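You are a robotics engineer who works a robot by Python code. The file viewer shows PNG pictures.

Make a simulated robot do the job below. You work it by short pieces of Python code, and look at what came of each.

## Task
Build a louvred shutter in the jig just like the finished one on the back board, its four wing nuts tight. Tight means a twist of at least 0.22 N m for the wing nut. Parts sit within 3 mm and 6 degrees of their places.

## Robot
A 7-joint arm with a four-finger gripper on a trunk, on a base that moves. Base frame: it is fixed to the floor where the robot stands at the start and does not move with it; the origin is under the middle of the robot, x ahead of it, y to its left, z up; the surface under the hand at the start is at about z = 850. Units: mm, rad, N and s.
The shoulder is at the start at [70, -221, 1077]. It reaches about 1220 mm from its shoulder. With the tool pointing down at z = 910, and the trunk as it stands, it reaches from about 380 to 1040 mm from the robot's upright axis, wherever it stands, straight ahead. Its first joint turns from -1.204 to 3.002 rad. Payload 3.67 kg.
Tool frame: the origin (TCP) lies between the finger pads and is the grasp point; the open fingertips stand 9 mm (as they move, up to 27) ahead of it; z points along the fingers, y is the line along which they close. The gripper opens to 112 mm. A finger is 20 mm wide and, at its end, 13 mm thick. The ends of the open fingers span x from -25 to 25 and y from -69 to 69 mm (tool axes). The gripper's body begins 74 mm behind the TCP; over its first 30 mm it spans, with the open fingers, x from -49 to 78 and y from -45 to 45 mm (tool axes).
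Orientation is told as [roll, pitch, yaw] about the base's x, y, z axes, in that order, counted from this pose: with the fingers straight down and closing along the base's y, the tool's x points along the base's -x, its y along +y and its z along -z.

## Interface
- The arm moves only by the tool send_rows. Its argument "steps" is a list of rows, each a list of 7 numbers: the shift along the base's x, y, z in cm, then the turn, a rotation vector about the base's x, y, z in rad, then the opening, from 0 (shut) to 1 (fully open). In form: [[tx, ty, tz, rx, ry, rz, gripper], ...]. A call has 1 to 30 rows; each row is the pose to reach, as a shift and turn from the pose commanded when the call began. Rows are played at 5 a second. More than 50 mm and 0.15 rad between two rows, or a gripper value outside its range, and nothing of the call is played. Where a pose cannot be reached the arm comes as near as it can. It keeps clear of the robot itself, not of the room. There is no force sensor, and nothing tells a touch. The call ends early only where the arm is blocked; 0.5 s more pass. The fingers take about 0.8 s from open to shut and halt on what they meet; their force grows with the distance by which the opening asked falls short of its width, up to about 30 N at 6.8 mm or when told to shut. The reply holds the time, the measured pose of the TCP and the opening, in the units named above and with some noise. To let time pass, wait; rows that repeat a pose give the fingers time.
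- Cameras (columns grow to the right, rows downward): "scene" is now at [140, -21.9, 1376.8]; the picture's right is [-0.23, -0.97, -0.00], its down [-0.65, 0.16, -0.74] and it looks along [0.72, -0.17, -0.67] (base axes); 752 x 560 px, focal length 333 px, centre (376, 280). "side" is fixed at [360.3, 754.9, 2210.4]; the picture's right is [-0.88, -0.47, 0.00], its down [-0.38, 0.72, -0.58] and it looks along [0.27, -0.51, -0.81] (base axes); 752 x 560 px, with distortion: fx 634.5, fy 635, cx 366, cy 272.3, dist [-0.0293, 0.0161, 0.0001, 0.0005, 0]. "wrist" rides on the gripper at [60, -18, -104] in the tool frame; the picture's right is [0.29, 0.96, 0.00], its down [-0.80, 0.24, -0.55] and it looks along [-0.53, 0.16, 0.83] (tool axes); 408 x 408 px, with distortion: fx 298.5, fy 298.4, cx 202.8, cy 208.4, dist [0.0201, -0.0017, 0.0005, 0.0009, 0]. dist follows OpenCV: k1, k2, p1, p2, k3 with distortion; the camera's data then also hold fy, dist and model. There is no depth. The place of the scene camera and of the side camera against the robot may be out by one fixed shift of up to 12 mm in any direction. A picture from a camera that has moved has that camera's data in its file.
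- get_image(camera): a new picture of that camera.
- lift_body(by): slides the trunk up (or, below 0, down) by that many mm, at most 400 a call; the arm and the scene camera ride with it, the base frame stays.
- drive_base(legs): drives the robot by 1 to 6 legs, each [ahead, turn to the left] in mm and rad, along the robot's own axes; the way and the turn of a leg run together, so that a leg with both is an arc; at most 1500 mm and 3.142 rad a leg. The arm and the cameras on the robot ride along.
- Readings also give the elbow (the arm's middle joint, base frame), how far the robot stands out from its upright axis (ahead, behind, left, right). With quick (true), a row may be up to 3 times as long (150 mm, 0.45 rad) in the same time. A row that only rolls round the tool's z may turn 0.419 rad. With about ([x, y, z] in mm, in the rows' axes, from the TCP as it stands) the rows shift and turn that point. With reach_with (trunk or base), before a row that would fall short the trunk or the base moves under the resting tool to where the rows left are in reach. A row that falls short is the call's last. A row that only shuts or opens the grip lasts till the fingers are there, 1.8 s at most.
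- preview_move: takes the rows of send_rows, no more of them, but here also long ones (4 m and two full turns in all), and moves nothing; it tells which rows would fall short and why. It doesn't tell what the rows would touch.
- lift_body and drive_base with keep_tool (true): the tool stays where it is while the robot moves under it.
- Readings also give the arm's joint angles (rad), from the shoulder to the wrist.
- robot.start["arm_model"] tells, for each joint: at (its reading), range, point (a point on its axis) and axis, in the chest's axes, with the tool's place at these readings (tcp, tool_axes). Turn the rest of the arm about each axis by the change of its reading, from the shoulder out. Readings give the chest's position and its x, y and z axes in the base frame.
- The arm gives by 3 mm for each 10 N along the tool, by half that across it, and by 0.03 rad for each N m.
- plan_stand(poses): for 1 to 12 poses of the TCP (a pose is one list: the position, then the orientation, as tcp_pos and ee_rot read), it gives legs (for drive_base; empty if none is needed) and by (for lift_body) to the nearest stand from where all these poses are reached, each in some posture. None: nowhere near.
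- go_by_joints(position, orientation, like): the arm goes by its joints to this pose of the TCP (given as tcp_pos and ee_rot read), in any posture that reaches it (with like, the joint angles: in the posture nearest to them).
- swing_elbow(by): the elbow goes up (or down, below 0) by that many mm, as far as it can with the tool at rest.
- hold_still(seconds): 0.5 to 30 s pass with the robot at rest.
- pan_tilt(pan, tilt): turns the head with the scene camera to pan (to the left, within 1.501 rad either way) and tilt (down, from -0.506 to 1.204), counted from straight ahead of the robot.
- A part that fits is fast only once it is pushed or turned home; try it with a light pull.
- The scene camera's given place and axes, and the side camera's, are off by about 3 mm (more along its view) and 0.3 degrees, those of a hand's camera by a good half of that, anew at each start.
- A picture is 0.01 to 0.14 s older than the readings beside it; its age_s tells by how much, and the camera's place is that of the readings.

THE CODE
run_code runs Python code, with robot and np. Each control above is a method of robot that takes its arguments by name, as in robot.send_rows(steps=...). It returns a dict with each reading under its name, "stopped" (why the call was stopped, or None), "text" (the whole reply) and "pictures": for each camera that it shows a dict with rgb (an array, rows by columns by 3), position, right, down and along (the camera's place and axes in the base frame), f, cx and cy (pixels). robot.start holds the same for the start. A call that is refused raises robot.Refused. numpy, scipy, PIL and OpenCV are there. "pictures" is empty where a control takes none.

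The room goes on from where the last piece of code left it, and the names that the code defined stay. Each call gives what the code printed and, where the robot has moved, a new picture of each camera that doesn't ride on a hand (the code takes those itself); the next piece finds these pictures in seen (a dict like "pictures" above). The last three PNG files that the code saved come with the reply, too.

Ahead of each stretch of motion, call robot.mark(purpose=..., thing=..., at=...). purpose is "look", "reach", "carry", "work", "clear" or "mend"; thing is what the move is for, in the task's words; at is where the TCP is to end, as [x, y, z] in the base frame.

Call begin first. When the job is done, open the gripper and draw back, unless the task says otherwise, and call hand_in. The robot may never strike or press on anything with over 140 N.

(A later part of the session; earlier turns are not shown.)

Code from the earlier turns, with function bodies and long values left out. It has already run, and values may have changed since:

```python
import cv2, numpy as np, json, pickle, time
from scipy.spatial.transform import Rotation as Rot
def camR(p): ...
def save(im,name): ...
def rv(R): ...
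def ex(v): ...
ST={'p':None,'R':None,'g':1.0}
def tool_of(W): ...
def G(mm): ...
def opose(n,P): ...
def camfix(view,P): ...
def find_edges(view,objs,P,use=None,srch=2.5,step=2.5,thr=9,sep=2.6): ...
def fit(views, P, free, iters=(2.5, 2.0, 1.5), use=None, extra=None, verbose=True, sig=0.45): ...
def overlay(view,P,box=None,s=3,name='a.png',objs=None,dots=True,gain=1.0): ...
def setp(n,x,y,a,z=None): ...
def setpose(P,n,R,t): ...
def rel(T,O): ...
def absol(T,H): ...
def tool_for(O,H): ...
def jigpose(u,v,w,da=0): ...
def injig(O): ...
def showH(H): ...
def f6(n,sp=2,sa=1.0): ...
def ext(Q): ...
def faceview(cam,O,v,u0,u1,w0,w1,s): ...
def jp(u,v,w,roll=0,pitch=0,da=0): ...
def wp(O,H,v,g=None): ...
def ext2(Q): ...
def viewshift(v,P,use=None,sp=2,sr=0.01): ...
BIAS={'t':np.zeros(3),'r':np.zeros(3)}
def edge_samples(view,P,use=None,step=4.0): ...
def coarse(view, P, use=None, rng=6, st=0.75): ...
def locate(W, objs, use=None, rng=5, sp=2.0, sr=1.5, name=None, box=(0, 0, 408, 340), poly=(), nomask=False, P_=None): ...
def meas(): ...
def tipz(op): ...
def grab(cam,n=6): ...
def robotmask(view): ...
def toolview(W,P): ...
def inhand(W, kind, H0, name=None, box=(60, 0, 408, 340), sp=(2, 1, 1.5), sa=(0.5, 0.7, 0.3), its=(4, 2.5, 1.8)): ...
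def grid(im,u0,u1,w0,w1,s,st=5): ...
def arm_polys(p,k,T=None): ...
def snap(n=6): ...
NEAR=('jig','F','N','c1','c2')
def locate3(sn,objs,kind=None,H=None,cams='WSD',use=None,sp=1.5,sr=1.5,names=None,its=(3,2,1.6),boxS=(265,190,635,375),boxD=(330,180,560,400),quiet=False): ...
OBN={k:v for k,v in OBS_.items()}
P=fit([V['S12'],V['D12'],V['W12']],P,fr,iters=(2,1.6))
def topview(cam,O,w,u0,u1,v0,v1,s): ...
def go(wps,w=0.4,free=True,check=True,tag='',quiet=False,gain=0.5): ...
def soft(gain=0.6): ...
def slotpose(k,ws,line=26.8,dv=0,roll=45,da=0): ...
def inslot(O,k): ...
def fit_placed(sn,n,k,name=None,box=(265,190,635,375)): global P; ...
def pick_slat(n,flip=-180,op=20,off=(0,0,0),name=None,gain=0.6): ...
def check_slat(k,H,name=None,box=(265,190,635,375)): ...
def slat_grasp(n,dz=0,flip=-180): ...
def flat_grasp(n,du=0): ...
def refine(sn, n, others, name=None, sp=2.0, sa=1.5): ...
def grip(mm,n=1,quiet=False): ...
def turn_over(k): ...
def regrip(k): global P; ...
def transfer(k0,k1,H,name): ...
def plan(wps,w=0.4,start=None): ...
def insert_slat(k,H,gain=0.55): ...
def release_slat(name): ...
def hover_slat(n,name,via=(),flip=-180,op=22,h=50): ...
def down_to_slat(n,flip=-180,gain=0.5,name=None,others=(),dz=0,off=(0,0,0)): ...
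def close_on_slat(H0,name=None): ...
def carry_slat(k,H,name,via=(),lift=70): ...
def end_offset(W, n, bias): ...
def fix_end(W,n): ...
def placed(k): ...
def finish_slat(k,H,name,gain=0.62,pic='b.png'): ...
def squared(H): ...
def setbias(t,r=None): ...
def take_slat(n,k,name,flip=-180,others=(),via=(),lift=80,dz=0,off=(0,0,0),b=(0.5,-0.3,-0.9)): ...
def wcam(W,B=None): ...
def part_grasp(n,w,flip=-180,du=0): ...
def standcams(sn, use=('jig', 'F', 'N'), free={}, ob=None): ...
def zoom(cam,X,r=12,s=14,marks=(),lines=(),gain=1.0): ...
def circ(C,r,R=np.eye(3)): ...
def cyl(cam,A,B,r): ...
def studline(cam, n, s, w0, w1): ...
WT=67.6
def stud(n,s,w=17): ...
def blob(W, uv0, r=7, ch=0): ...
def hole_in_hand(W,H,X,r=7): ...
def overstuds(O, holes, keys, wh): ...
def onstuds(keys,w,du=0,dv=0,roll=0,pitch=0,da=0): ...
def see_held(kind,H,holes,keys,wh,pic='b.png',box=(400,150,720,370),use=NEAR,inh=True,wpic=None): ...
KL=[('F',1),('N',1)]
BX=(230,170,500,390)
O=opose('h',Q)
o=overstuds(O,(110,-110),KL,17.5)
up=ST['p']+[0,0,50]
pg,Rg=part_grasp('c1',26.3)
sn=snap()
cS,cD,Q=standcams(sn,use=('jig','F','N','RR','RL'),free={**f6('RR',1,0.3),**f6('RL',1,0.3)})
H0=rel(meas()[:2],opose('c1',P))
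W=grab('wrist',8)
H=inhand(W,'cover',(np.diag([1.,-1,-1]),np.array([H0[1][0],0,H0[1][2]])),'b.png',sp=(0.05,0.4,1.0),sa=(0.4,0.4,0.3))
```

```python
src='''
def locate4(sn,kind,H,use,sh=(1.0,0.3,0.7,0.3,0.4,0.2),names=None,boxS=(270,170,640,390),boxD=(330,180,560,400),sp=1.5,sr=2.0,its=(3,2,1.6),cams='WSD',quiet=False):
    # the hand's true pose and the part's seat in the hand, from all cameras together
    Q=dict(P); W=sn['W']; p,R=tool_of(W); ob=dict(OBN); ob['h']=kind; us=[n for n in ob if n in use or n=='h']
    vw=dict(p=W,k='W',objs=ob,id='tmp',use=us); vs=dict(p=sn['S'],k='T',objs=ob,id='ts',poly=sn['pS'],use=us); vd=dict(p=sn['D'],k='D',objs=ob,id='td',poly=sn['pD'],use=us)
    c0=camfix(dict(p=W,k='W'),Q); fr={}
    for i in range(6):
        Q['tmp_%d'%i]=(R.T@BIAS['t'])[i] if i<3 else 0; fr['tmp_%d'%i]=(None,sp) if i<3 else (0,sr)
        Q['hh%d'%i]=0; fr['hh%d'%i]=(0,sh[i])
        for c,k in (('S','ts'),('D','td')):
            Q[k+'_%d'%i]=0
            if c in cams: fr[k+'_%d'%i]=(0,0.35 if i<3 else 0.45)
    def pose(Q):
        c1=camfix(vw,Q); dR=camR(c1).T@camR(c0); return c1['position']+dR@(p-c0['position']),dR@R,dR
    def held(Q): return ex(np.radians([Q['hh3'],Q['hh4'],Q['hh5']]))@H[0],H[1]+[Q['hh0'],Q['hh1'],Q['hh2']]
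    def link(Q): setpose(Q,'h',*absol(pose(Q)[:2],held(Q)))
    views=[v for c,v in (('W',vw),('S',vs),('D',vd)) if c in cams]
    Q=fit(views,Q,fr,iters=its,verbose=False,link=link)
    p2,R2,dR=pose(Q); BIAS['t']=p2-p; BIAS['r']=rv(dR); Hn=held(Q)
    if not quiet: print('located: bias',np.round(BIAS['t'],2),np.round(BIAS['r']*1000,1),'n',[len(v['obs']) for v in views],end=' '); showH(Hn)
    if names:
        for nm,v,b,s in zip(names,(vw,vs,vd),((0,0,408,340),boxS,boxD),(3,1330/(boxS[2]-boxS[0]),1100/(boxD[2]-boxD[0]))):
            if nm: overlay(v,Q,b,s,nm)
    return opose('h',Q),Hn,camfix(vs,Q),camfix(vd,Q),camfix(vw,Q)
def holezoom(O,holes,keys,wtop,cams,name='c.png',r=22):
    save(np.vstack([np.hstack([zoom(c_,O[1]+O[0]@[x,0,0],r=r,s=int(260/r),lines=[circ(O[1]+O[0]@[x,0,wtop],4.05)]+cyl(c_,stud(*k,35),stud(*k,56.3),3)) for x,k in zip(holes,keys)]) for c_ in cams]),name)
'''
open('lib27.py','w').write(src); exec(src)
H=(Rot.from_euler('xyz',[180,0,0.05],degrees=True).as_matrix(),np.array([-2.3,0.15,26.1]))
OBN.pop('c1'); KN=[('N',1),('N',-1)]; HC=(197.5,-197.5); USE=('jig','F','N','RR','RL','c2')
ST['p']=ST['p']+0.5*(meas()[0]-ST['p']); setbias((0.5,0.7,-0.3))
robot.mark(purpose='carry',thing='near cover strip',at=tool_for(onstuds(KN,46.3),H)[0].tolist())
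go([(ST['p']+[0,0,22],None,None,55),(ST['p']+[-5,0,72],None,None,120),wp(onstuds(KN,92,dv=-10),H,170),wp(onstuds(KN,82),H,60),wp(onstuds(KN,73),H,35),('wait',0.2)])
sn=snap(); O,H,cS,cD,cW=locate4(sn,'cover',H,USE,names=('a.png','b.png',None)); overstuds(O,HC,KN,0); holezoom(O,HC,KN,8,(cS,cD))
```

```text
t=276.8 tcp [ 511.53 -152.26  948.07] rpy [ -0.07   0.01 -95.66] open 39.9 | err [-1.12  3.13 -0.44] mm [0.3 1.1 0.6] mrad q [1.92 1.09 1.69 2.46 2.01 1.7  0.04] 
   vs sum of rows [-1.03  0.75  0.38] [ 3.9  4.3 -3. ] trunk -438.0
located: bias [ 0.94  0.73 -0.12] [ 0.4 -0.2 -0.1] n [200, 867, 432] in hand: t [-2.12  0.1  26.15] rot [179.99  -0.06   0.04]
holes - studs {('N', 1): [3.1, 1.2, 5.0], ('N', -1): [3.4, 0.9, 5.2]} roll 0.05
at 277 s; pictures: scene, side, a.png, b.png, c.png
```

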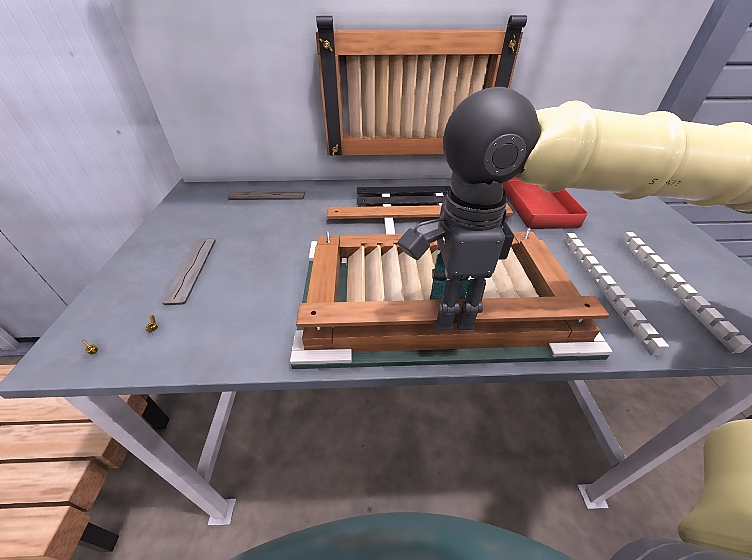

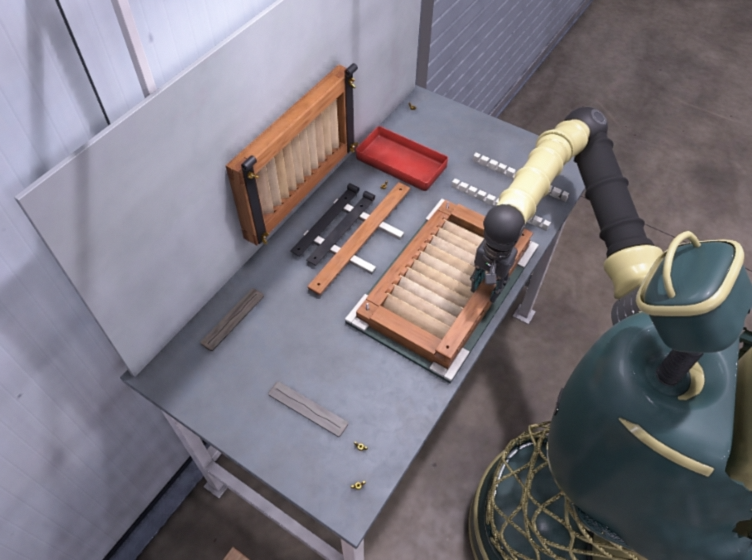

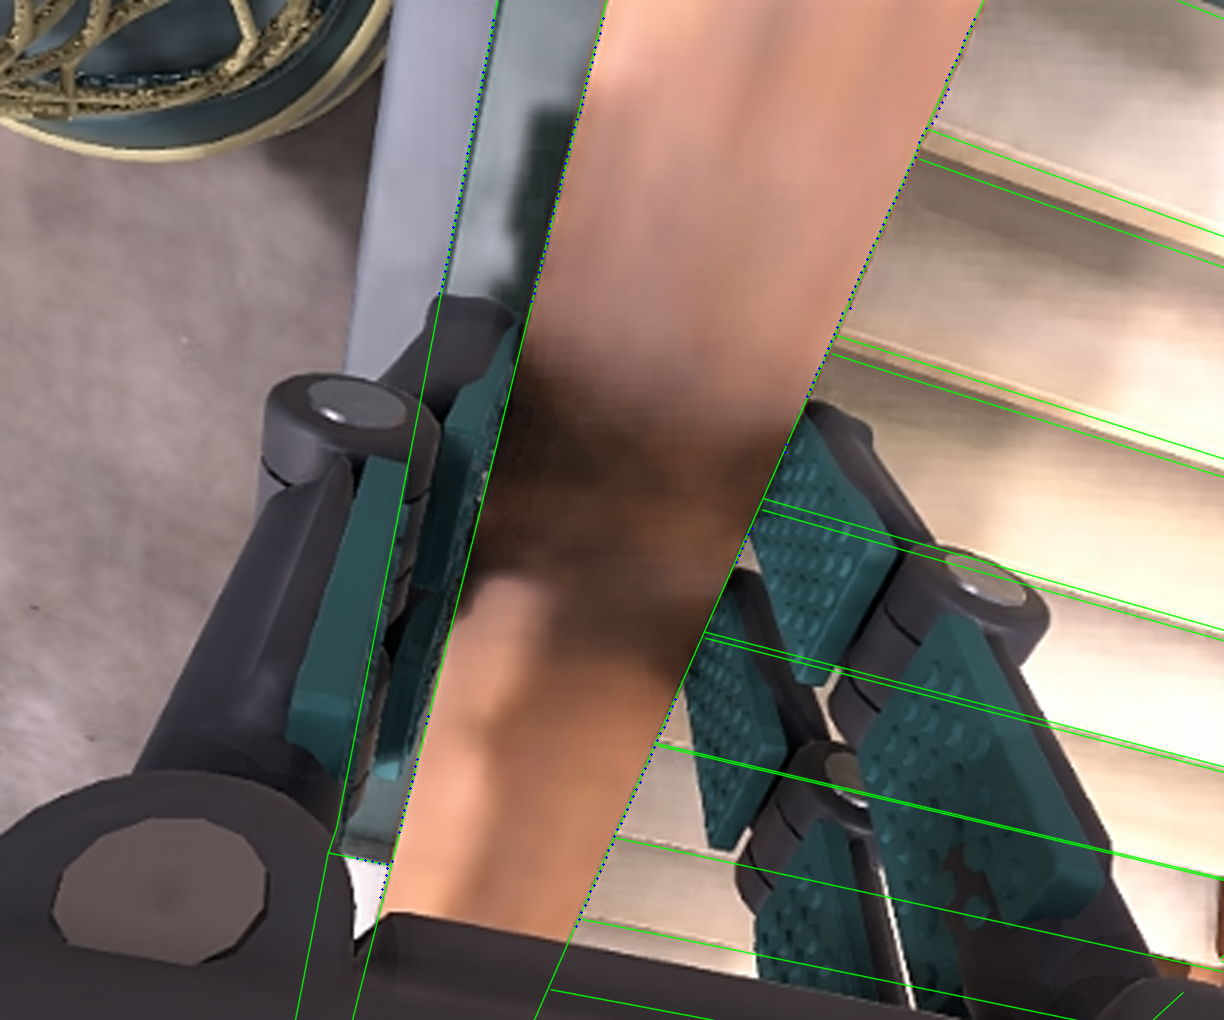

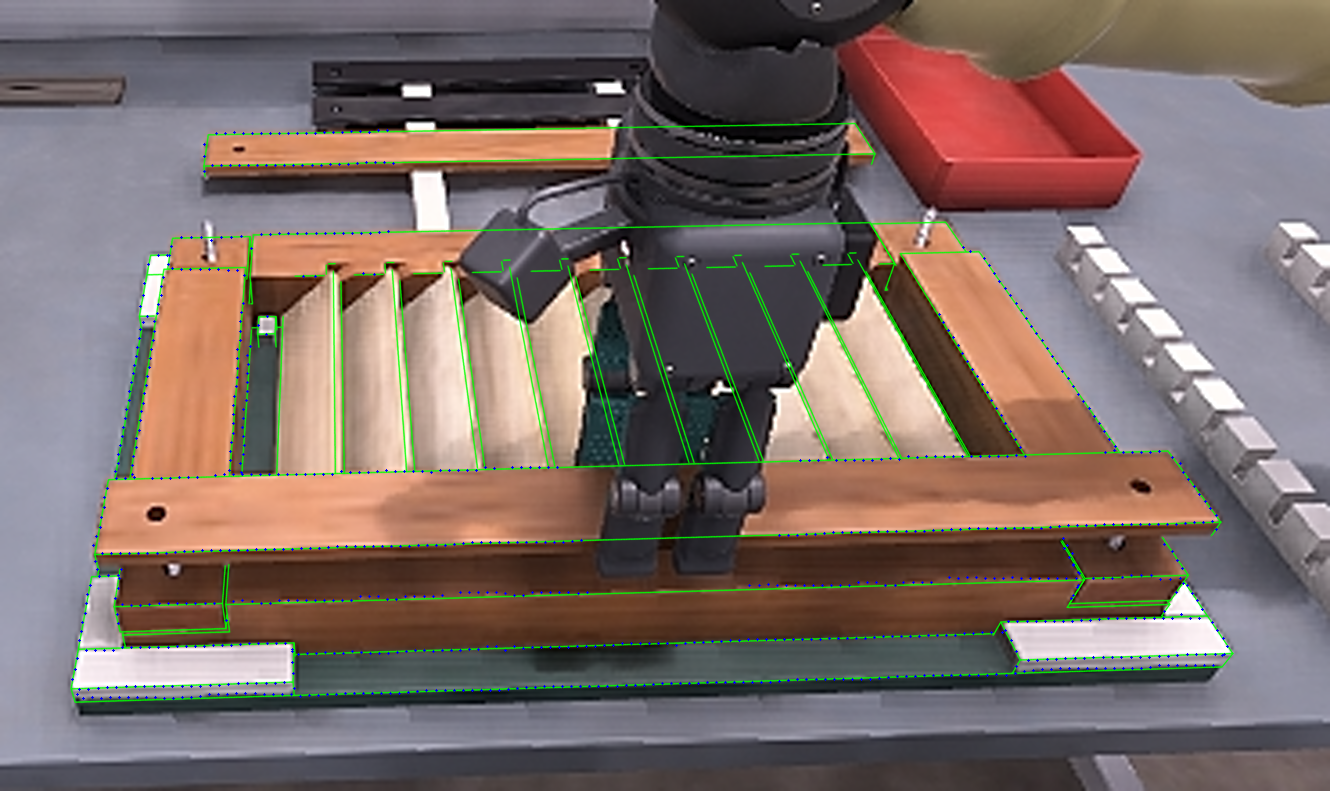

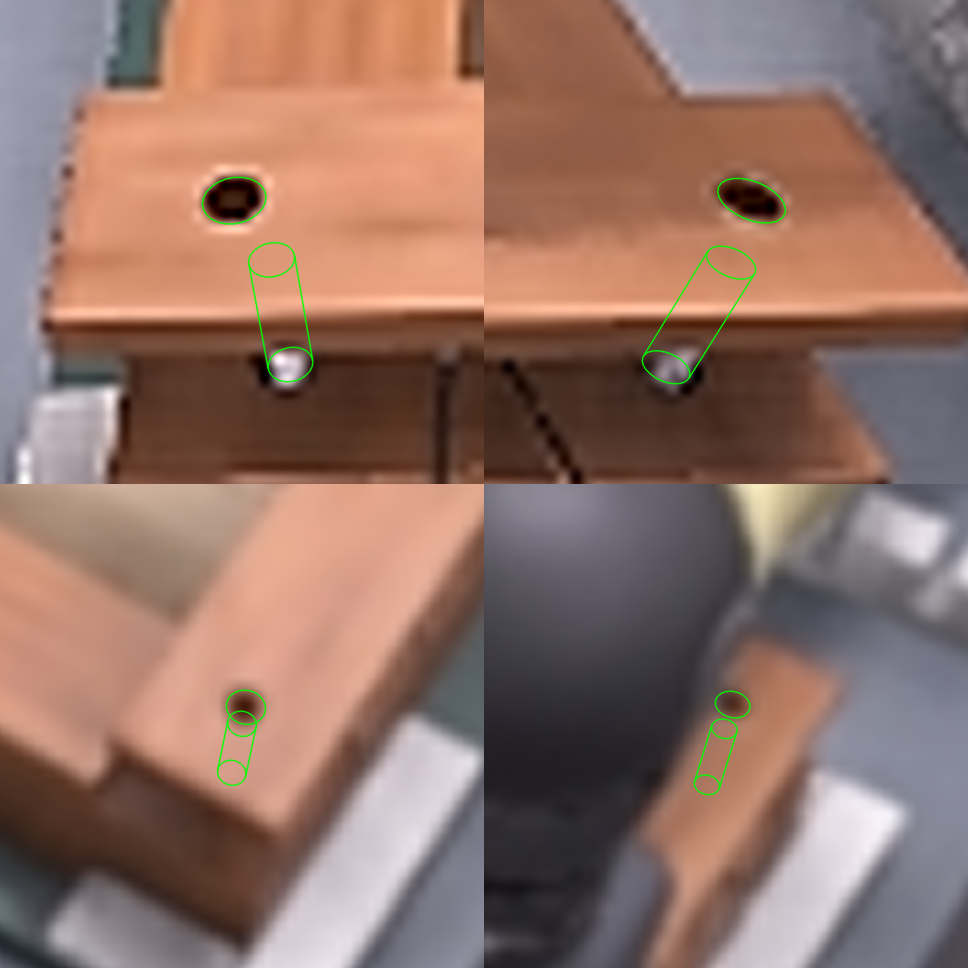

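```python
soft(0.85)
go([wp(onstuds(KN,72,du=-0.2),H,12),wp(onstuds(KN,63,du=-0.2),H,18),('wait',0.1)],w=0.1)
sn=snap(); O,H2,cS,cD,cW=locate4(sn,'cover',H,USE,sh=(0.5,0.3,1,0.3,0.7,0.2)); o=overstuds(O,HC,KN,0); holezoom(O,HC,KN,8,(cS,cD))
```

```text
t=278.0 tcp [ 513.29 -157.1   938.09] rpy [ -0.08  -0.02 -95.61] open 39.9 | err [ 0.62 -1.31 -0.47] mm [-1.3  1.4  1.8] mrad q [1.9  1.1  1.68 2.47 1.98 1.7  0.03] 
   vs sum of rows [-0.31 -1.03 -0.04] [ 2.5  5.6 -1.3] trunk -438.0
located: bias [0.68 1.28 0.34] [ 0.7 -0.3 -1. ] n [256, 878, 431] in hand: t [-2.05  0.02 26.  ] rot [179.98  -0.05   0.06]
holes - studs {('N', 1): [-1.0, -0.2, -4.6], ('N', -1): [-0.8, -0.4, -4.3]} roll 0.06
at 278 s; pictures: scene, side, c.png
```

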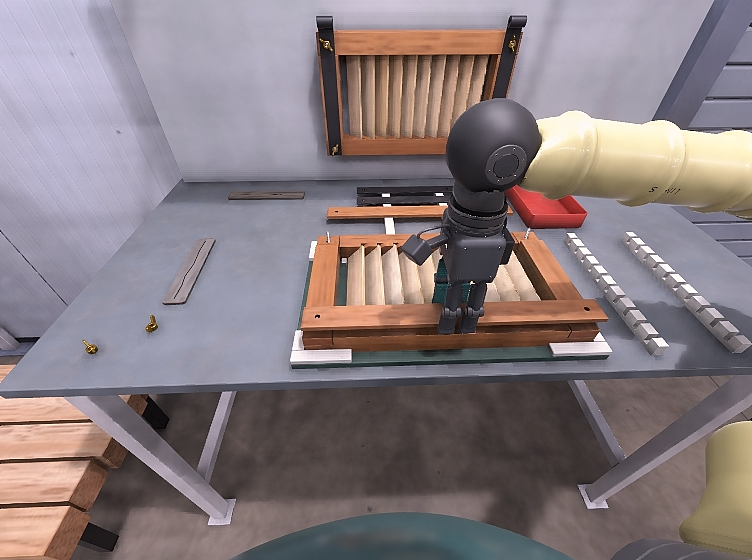

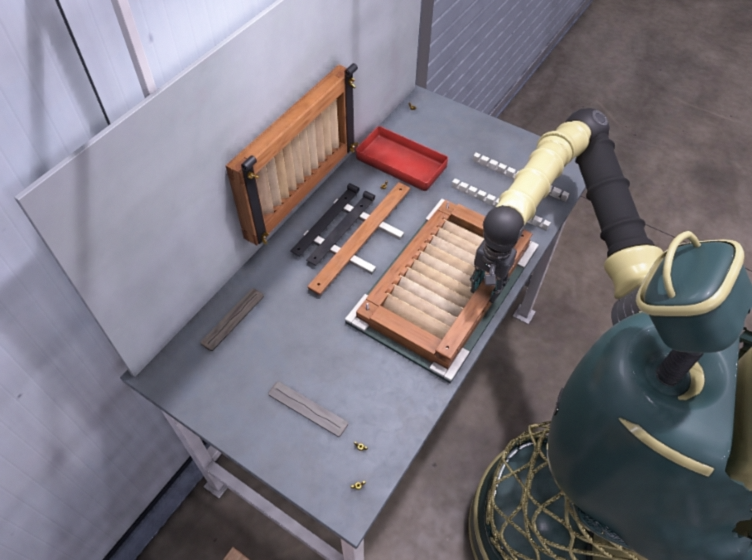

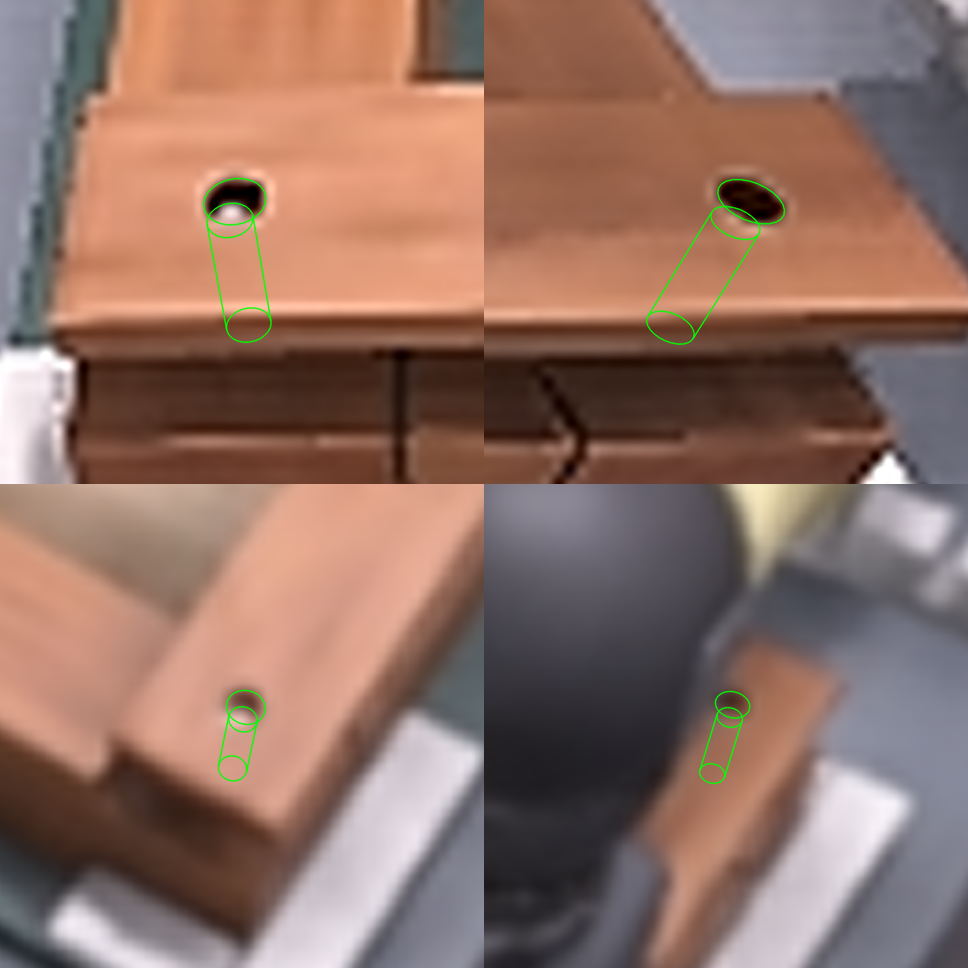

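```python
soft(0.7)
go([wp(onstuds(KN,57,dv=0.9),H,16),wp(onstuds(KN,46.4,dv=0.7),H,18),('wait',0.1)],w=0.1)
sn=snap(); O,H2,cS,cD,cW=locate4(sn,'cover',H,USE,sh=(0.5,0.3,1,0.3,0.7,0.2),names=(None,'b.png',None)); o=overstuds(O,HC,KN,0); print('underside at',o[:,2]+WT)
```

```text
t=279.5 tcp [ 512.44 -156.3   923.77] rpy [ -0.05  -0.01 -95.78] open 39.9 | err [ 0.46 -0.77  1.81] mm [-1.2  0.8 -1.1] mrad q [1.89 1.1  1.66 2.48 1.95 1.68 0.04] 
   vs sum of rows [ 0.04 -1.57  1.76] [ 1.6  6.  -2.7] trunk -438.0
located: bias [0.79 1.69 0.58] [ 0.3 -0.2 -0.2] n [194, 890, 425] in hand: t [-2.08  0.04 26.18] rot [179.96  -0.03   0.05]
holes - studs {('N', 1): [-0.4, 0.1, -19.4], ('N', -1): [-0.2, 0.3, -19.0]} roll 0.02
underside at [48.21 48.63]
at 280 s; pictures: scene, side, b.png
```

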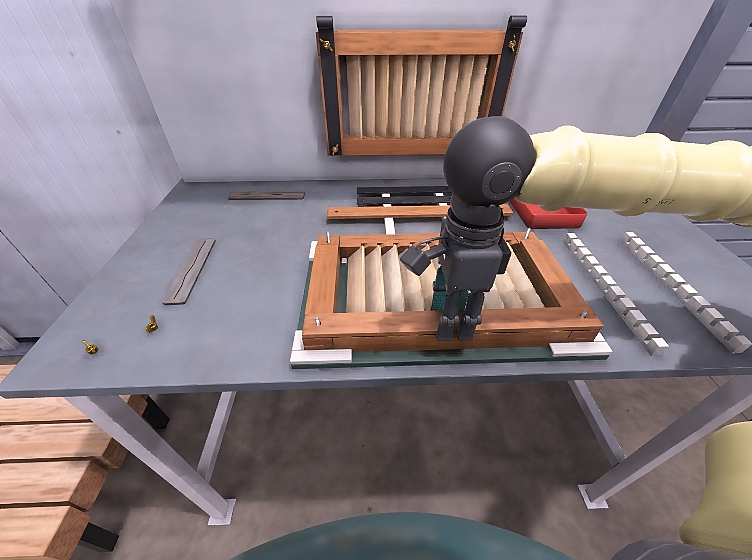

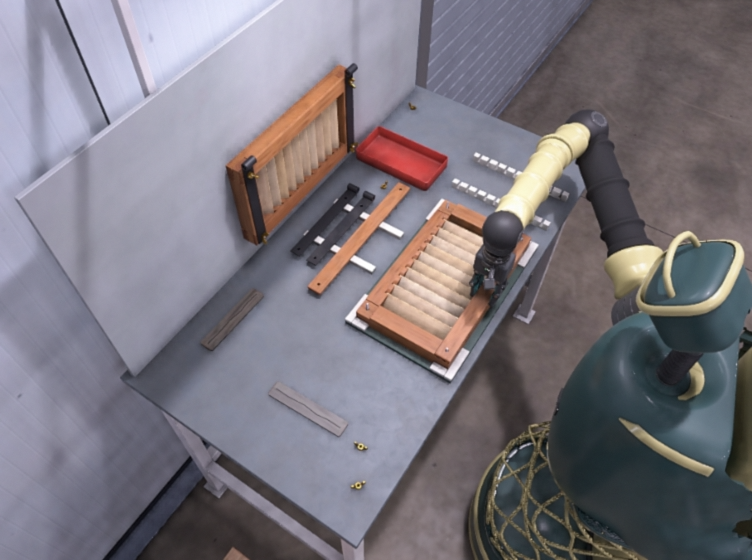

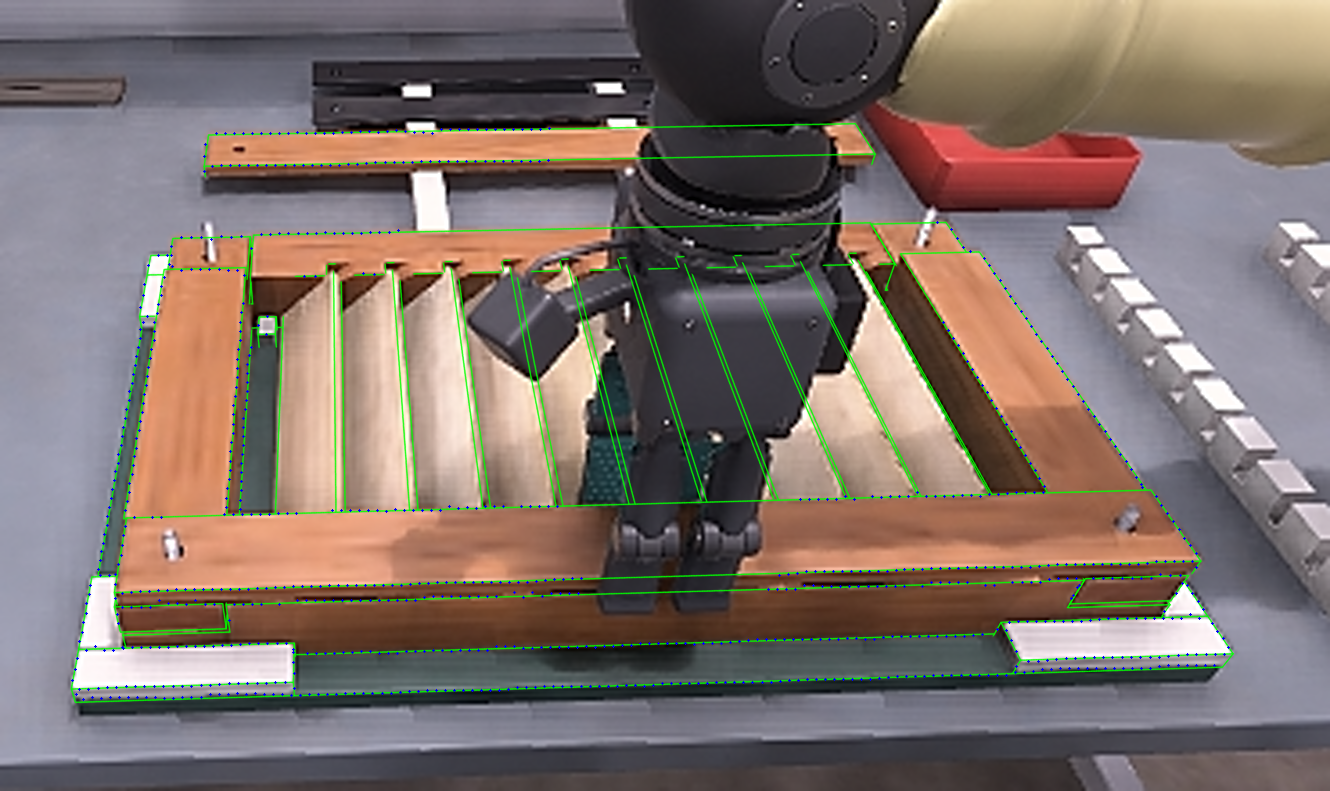

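```python
up=ST['p']+[0,0,40]
robot.mark(purpose='clear',thing='near cover strip',at=up.tolist())
grip(49,quiet=True); 
setpose(P,'CN',*onstuds(KN,46.3,du=-0.3,dv=0.2)); OBN['CN']='cover'
setbias((-0.3,0.7,-0.6))
pg,Rg=part_grasp('c2',26.6)
robot.mark(purpose='reach',thing='far cover strip',at=pg.tolist())
go([(ST['p']+[0,0,20],None,None,90),(ST['p']+[25,-2,48],None,None,160),(pg+[-30,3,75],Rg,None,220),(pg+[0,0,33],Rg,None,90),('wait',0.1)])
sn=snap(); USE=('jig','F','N','RR','RL','CN','c2'); Q=locate3(sn,OBN,use=USE,names=('a.png','b.png',None),boxS=(270,170,640,390))
cS,cD,Q=standcams(sn,use=('jig','F','N','RR','RL','CN'),free=f6('CN',1,0.3)); print(injig(opose('CN',Q)))
```

```text
t=283.4 tcp [ 884.36 -200.11  923.73] rpy [ -0.09   0.04 -95.7 ] open 49.1 | err [ 0.8   0.01 -0.08] mm [0.8 1.5 2.3] mrad q [ 1.78  0.85  1.58  1.6   1.72  1.73 -0.61] 
   vs sum of rows [ 0.28 -1.2  -0.36] [ 4.3  6.3 -0.4] trunk -438.0
located: bias [0.14 0.67 0.82] mrad [-0.  -0.1  0.7] n [243, 1049, 515] sd [1.5  0.27 0.6  1.48 1.48 1.11]
(array([ -0.27, 110.32,  46.43]), array([-0.03, -0.  ,  0.07]))
at 283 s; pictures: scene, side, a.png, b.png
```

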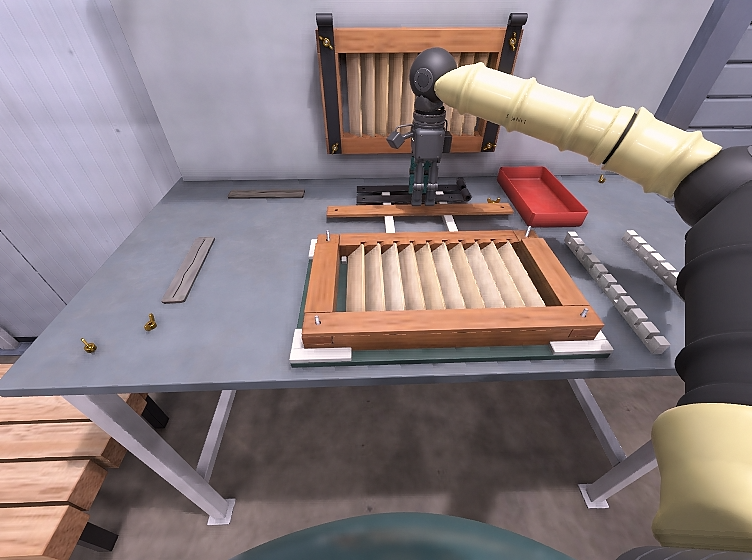

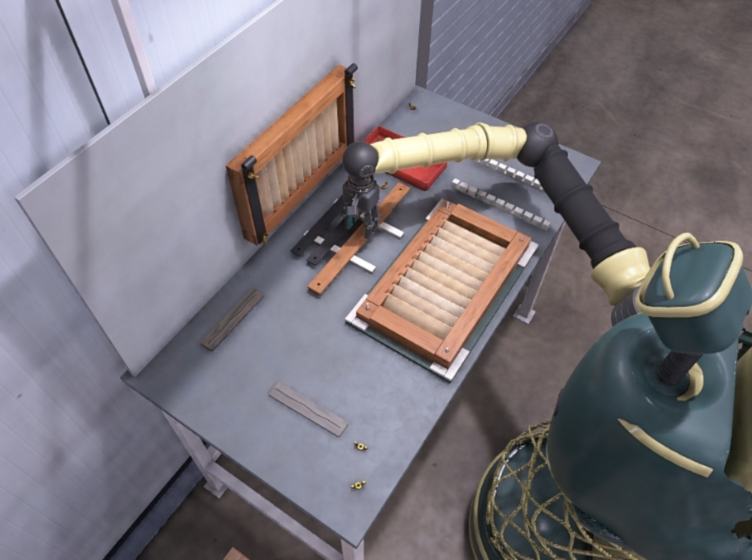

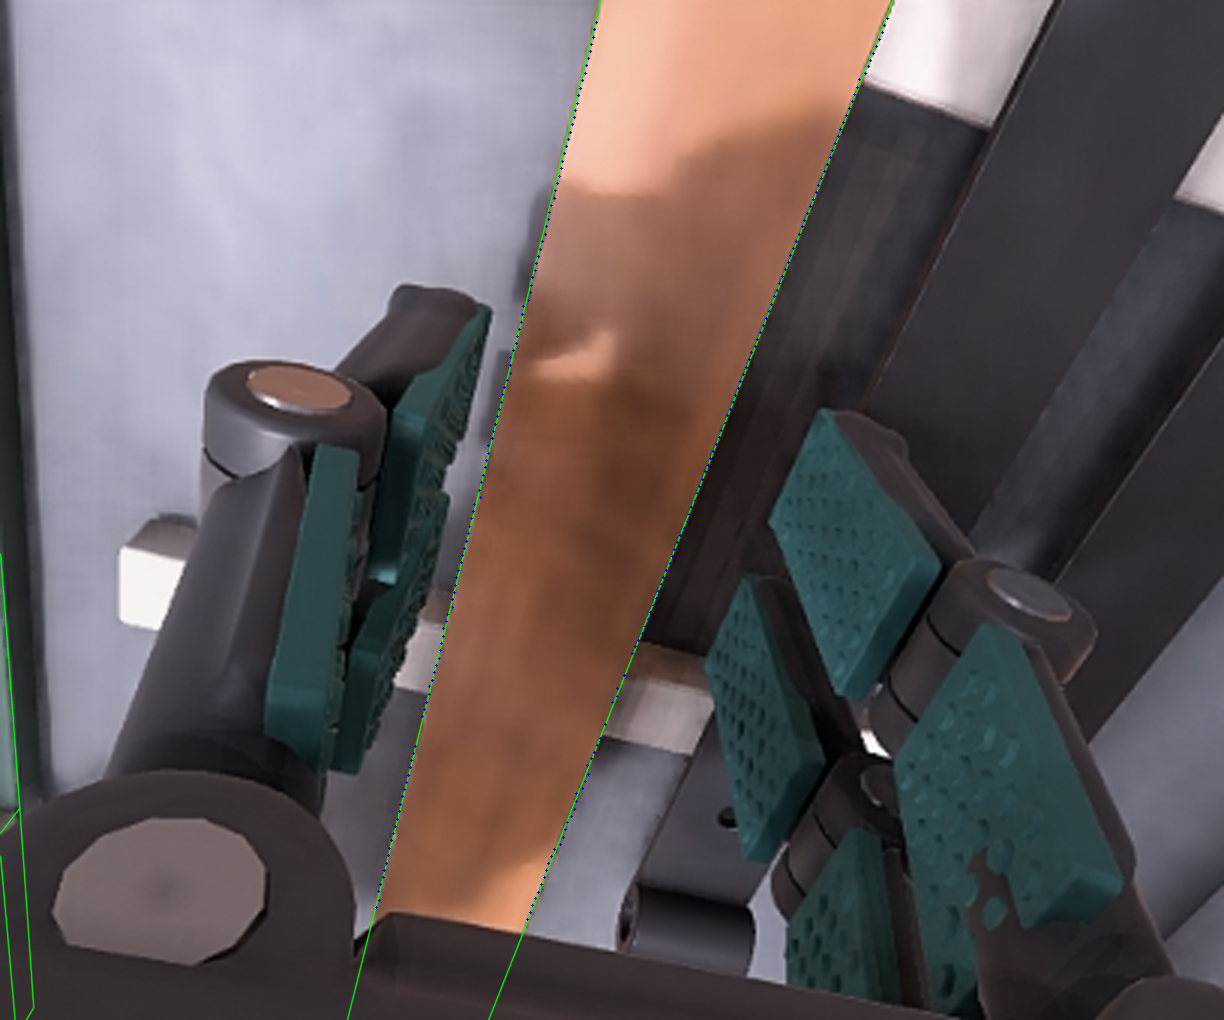

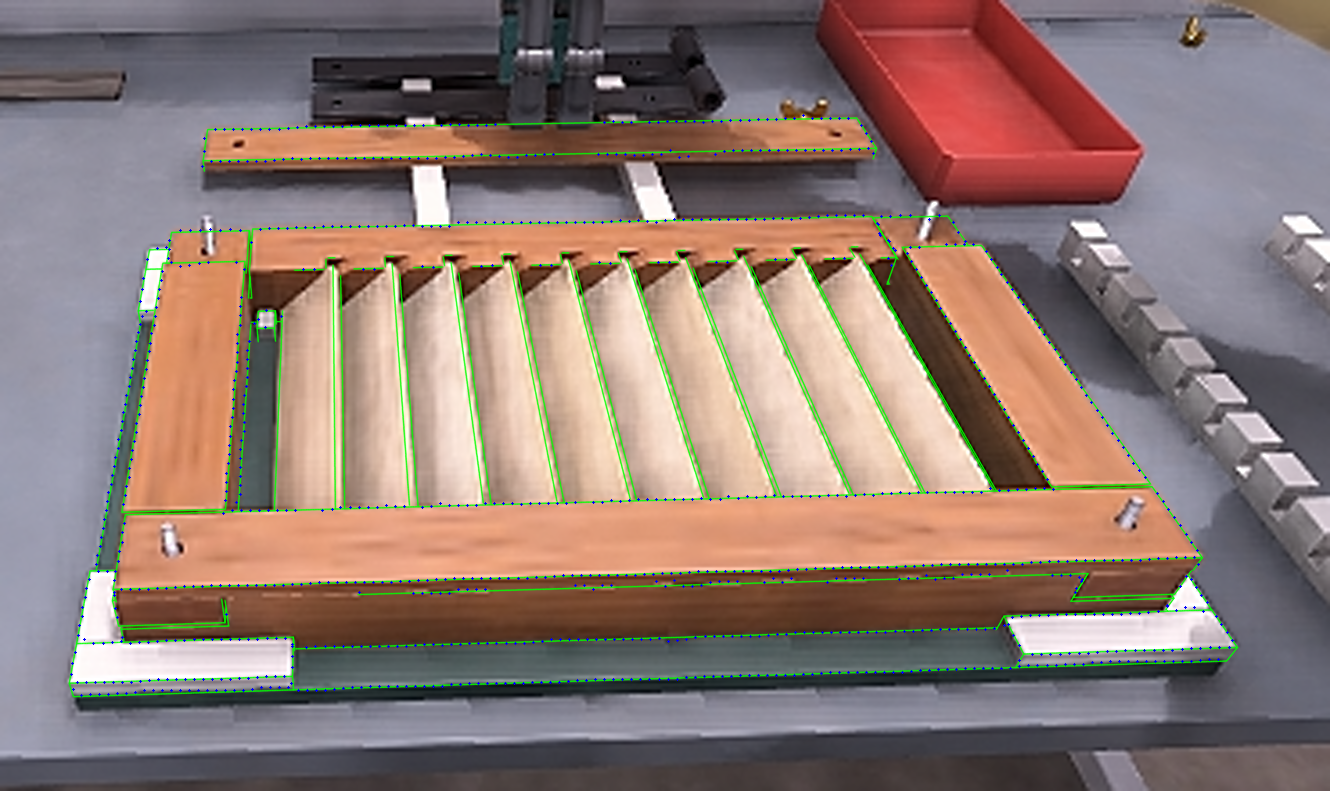

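```python
SN_c2=sn; B_c2=dict(t=BIAS['t'].copy(),r=BIAS['r'].copy())
soft(0.75)
go([(pg+[0,0,15],Rg,None,55),(pg,Rg,None,35),('wait',0.1)],w=0.3)
W=grab('wrist',6); locate(W,OBN,use=['c2'],rng=0,sp=1.0); H0=rel(meas()[:2],opose('c2',P)); showH(H0); W_c2=W; B_c2b=dict(t=BIAS['t'].copy(),r=BIAS['r'].copy())
assert abs(H0[1][1])<2.5 and 24<H0[1][2]<28.3
r=grip(0); W=grab('wrist',8); assert 38<r['opening']<41
H=inhand(W,'cover',(np.diag([1.,-1,-1]),np.array([H0[1][0],0,H0[1][2]])),None,sp=(0.05,0.4,1.0),sa=(0.4,0.4,0.3))
H=(Rot.from_euler('xyz',[180,0,0.05],degrees=True).as_matrix(),np.array([H[1][0],0.1,H[1][2]+0.2]))
OBN.pop('c2'); KF=[('F',1),('F',-1)]; USE=('jig','F','N','RR','RL','CN')
ST['p']=ST['p']+0.7*(meas()[0]-ST['p']); setbias((0.3,0.7,0.0))
robot.mark(purpose='carry',thing='far cover strip',at=tool_for(onstuds(KF,46.3),H)[0].tolist())
go([(ST['p']+[0,0,22],None,None,55),(ST['p']+[-8,0,68],None,None,120),wp(onstuds(KF,88,dv=-8),H,150),wp(onstuds(KF,81),H,55),wp(onstuds(KF,73),H,35),('wait',0.2)])
sn=snap(); O,H,cS,cD,cW=locate4(sn,'cover',H,USE,names=('a.png','b.png',None)); overstuds(O,HC,KF,0); holezoom(O,HC,KF,8,(cS,cD))
```

```text
t=284.8 tcp [ 883.6  -200.49  890.82] rpy [ -0.05   0.08 -95.71] open 49.1 | err [ 0.04 -0.36  0.01] mm [1.5 0.8 2. ] mrad q [ 1.75  0.86  1.56  1.62  1.7   1.69 -0.6 ] 
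   vs sum of rows [ 0.01 -1.56 -0.68] [5.6 6.7 0.9] trunk -438.0
located: bias [-0.68  0.76  1.31] mrad [0.  0.2 0.7] n 234 med 0.24
in hand: t [ 0.3   0.77 27.09] rot [179.93  -0.08   0.11]
t=285.9 tcp [ 882.27 -200.44  892.58] rpy [ -0.04   0.02 -95.86] open 39.8 q [ 1.75  0.86  1.56  1.62  1.7   1.69 -0.6 ] 
n 145 in hand: t [ 0.3   0.12 27.52] rot [-179.96   -0.32   -0.12]
t=288.8 tcp [ 731.25 -179.99  950.07] rpy [ -0.06   0.01 -95.85] open 39.8 | err [-0.34 -0.01 -0.06] mm [ 0.3  1.  -2.4] mrad q [ 1.84  0.99  1.62  1.99  1.82  1.76 -0.34] 
   vs sum of rows [-0.46 -1.53  0.  ] [ 4.4  6.9 -2.8] trunk -438.0
located: bias [ 0.14  1.57 -0.68] [ 1.7 -0.3 -0.6] n [151, 1003, 446] in hand: t [-0.2   0.06 28.23] rot [179.92  -0.11  -0.07]
holes - studs {('F', 1): [0.4, 0.5, 4.1], ('F', -1): [0.4, 0.8, 4.2]} roll -0.03
at 289 s; pictures: scene, side, a.png, b.png, c.png
```

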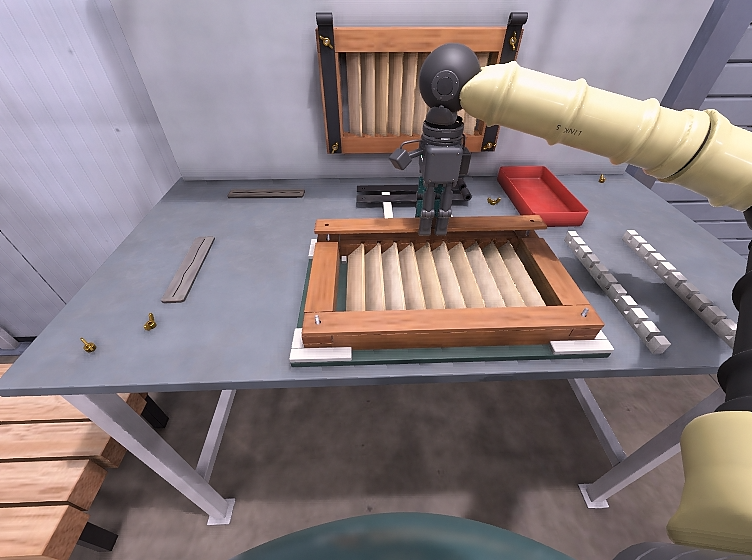

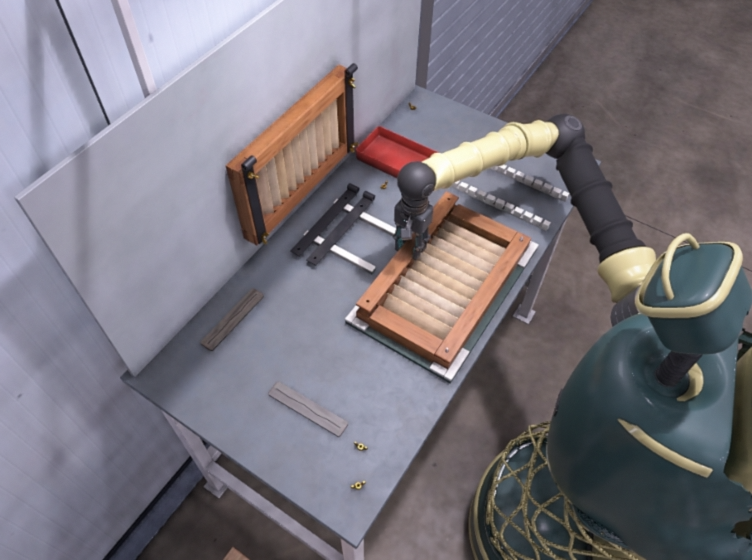

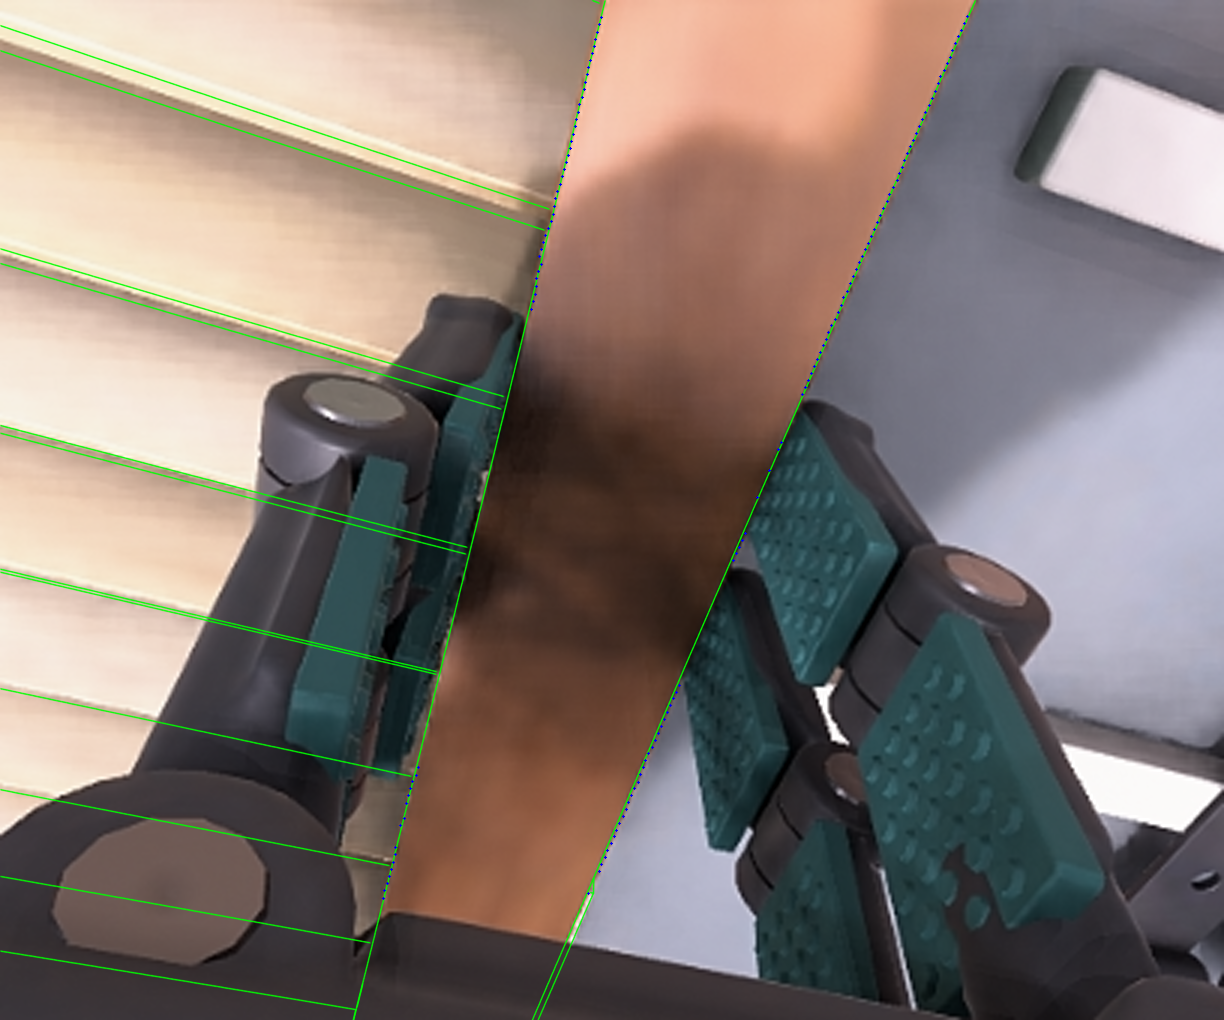

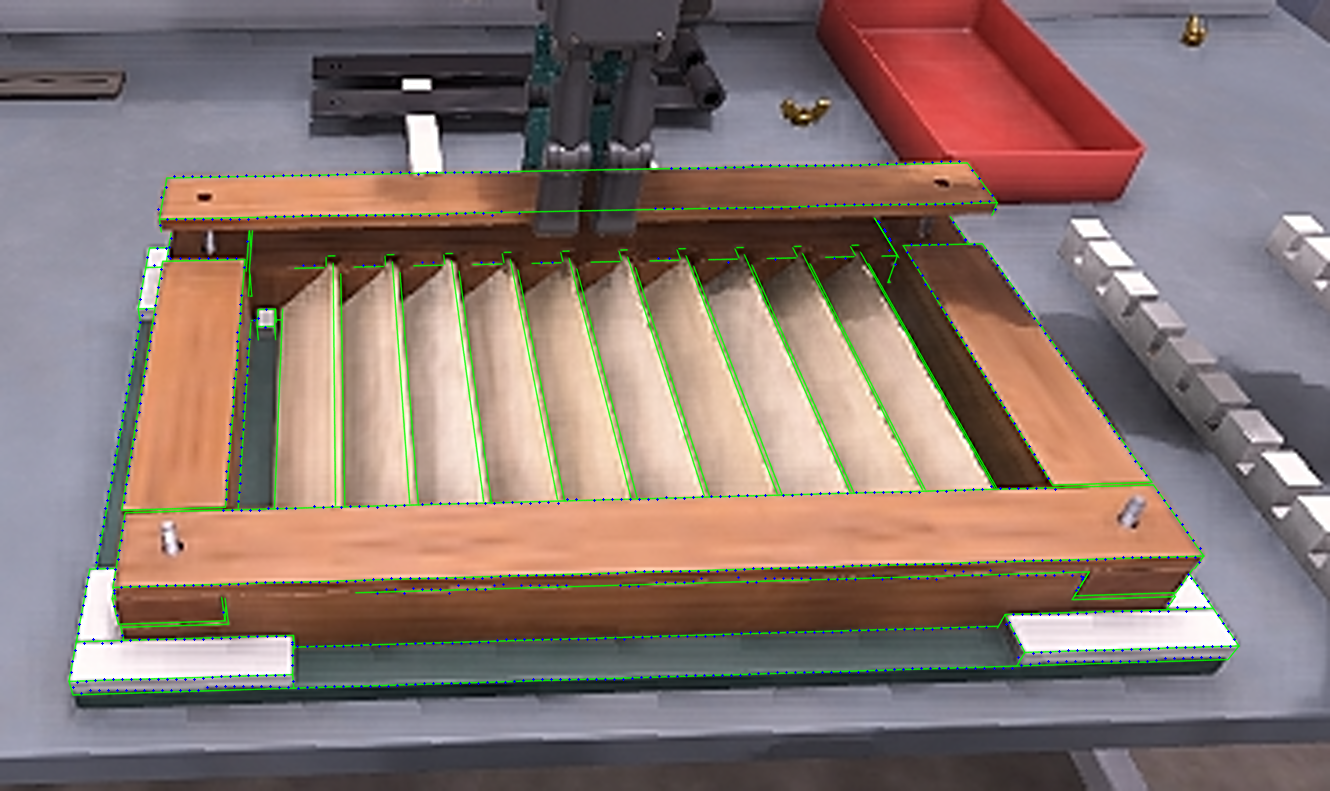

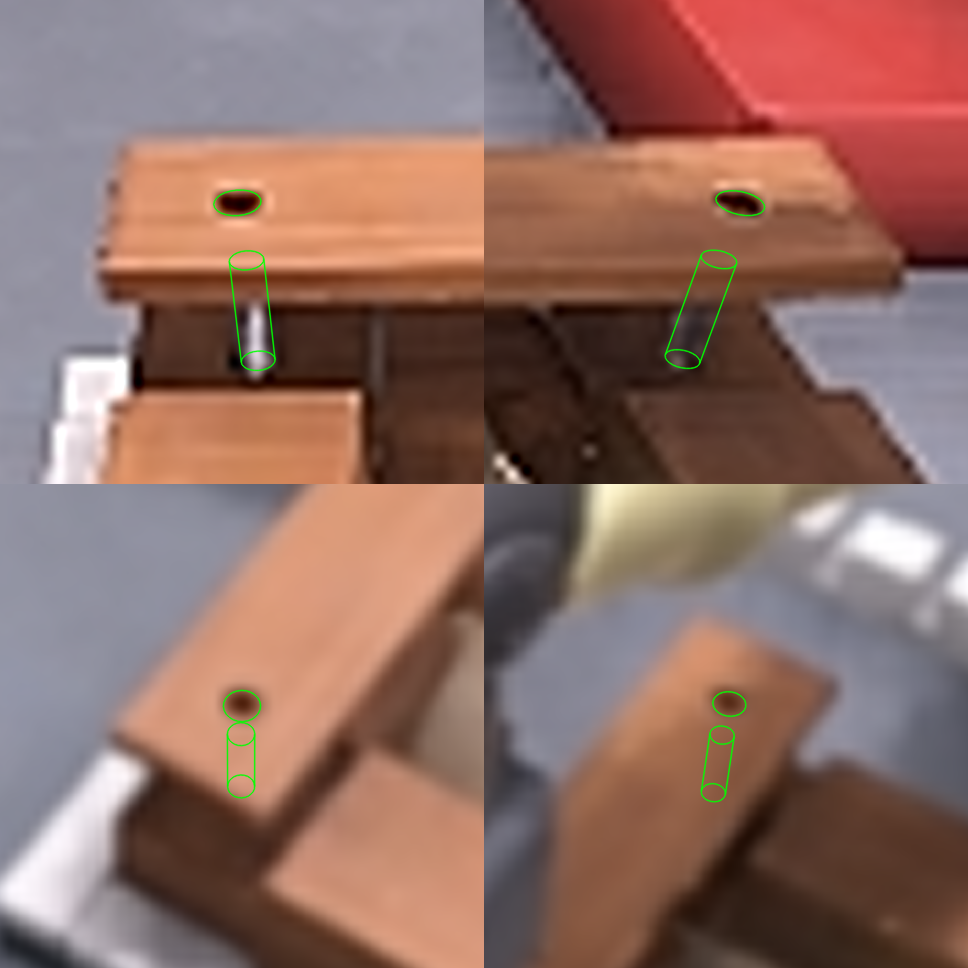

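```python
soft(0.7)
go([wp(onstuds(KF,63),H,16),('wait',0.1)],w=0.1)
sn=snap(); O,H2,cS,cD,cW=locate4(sn,'cover',H,USE,sh=(0.5,0.3,1,0.3,0.7,0.2)); o=overstuds(O,HC,KF,0)
assert (o[:,2]<-3).all() and abs(o[0,2]-o[1,2])<2
soft(0.7)
go([wp(onstuds(KF,57,dv=-1.1),H,14),wp(onstuds(KF,46.2,dv=-0.9),H,18),('wait',0.1)],w=0.1)
sn=snap(); O,H2,cS,cD,cW=locate4(sn,'cover',H,USE,sh=(0.5,0.3,1,0.3,0.7,0.2),names=(None,'b.png',None)); o=overstuds(O,HC,KF,0); print('underside at',o[:,2]+WT)
```

```text
t=290.0 tcp [ 730.52 -177.55  941.42] rpy [ -0.06   0.16 -96.04] open 39.8 | err [-1.19  1.99  0.78] mm [ 0.8 -0.5 -3.7] mrad q [ 1.83  0.99  1.61  2.    1.81  1.74 -0.34] 
   vs sum of rows [-1.5   0.2   1.01] [ 4.7  6.2 -5.5] trunk -438.0
located: bias [ 0.74  0.25 -0.22] [-0.7 -0.9  1. ] n [65, 1000, 436] in hand: t [-0.23  0.19 27.81] rot [179.82  -0.04  -0.13]
holes - studs {('F', 1): [0.5, 0.3, -3.0], ('F', -1): [0.5, 0.7, -2.9]} roll -0.18
Traceback (most recent call last):
  File "code121", line 4, in <module>
    assert (o[:,2]<-3).all() and abs(o[0,2]-o[1,2])<2
           ^^^^^^^^^^^^^^^^^^^^^^^^^^^^^^^^^^^^^^^^^^
AssertionError
at 290 s; pictures: scene, side
```

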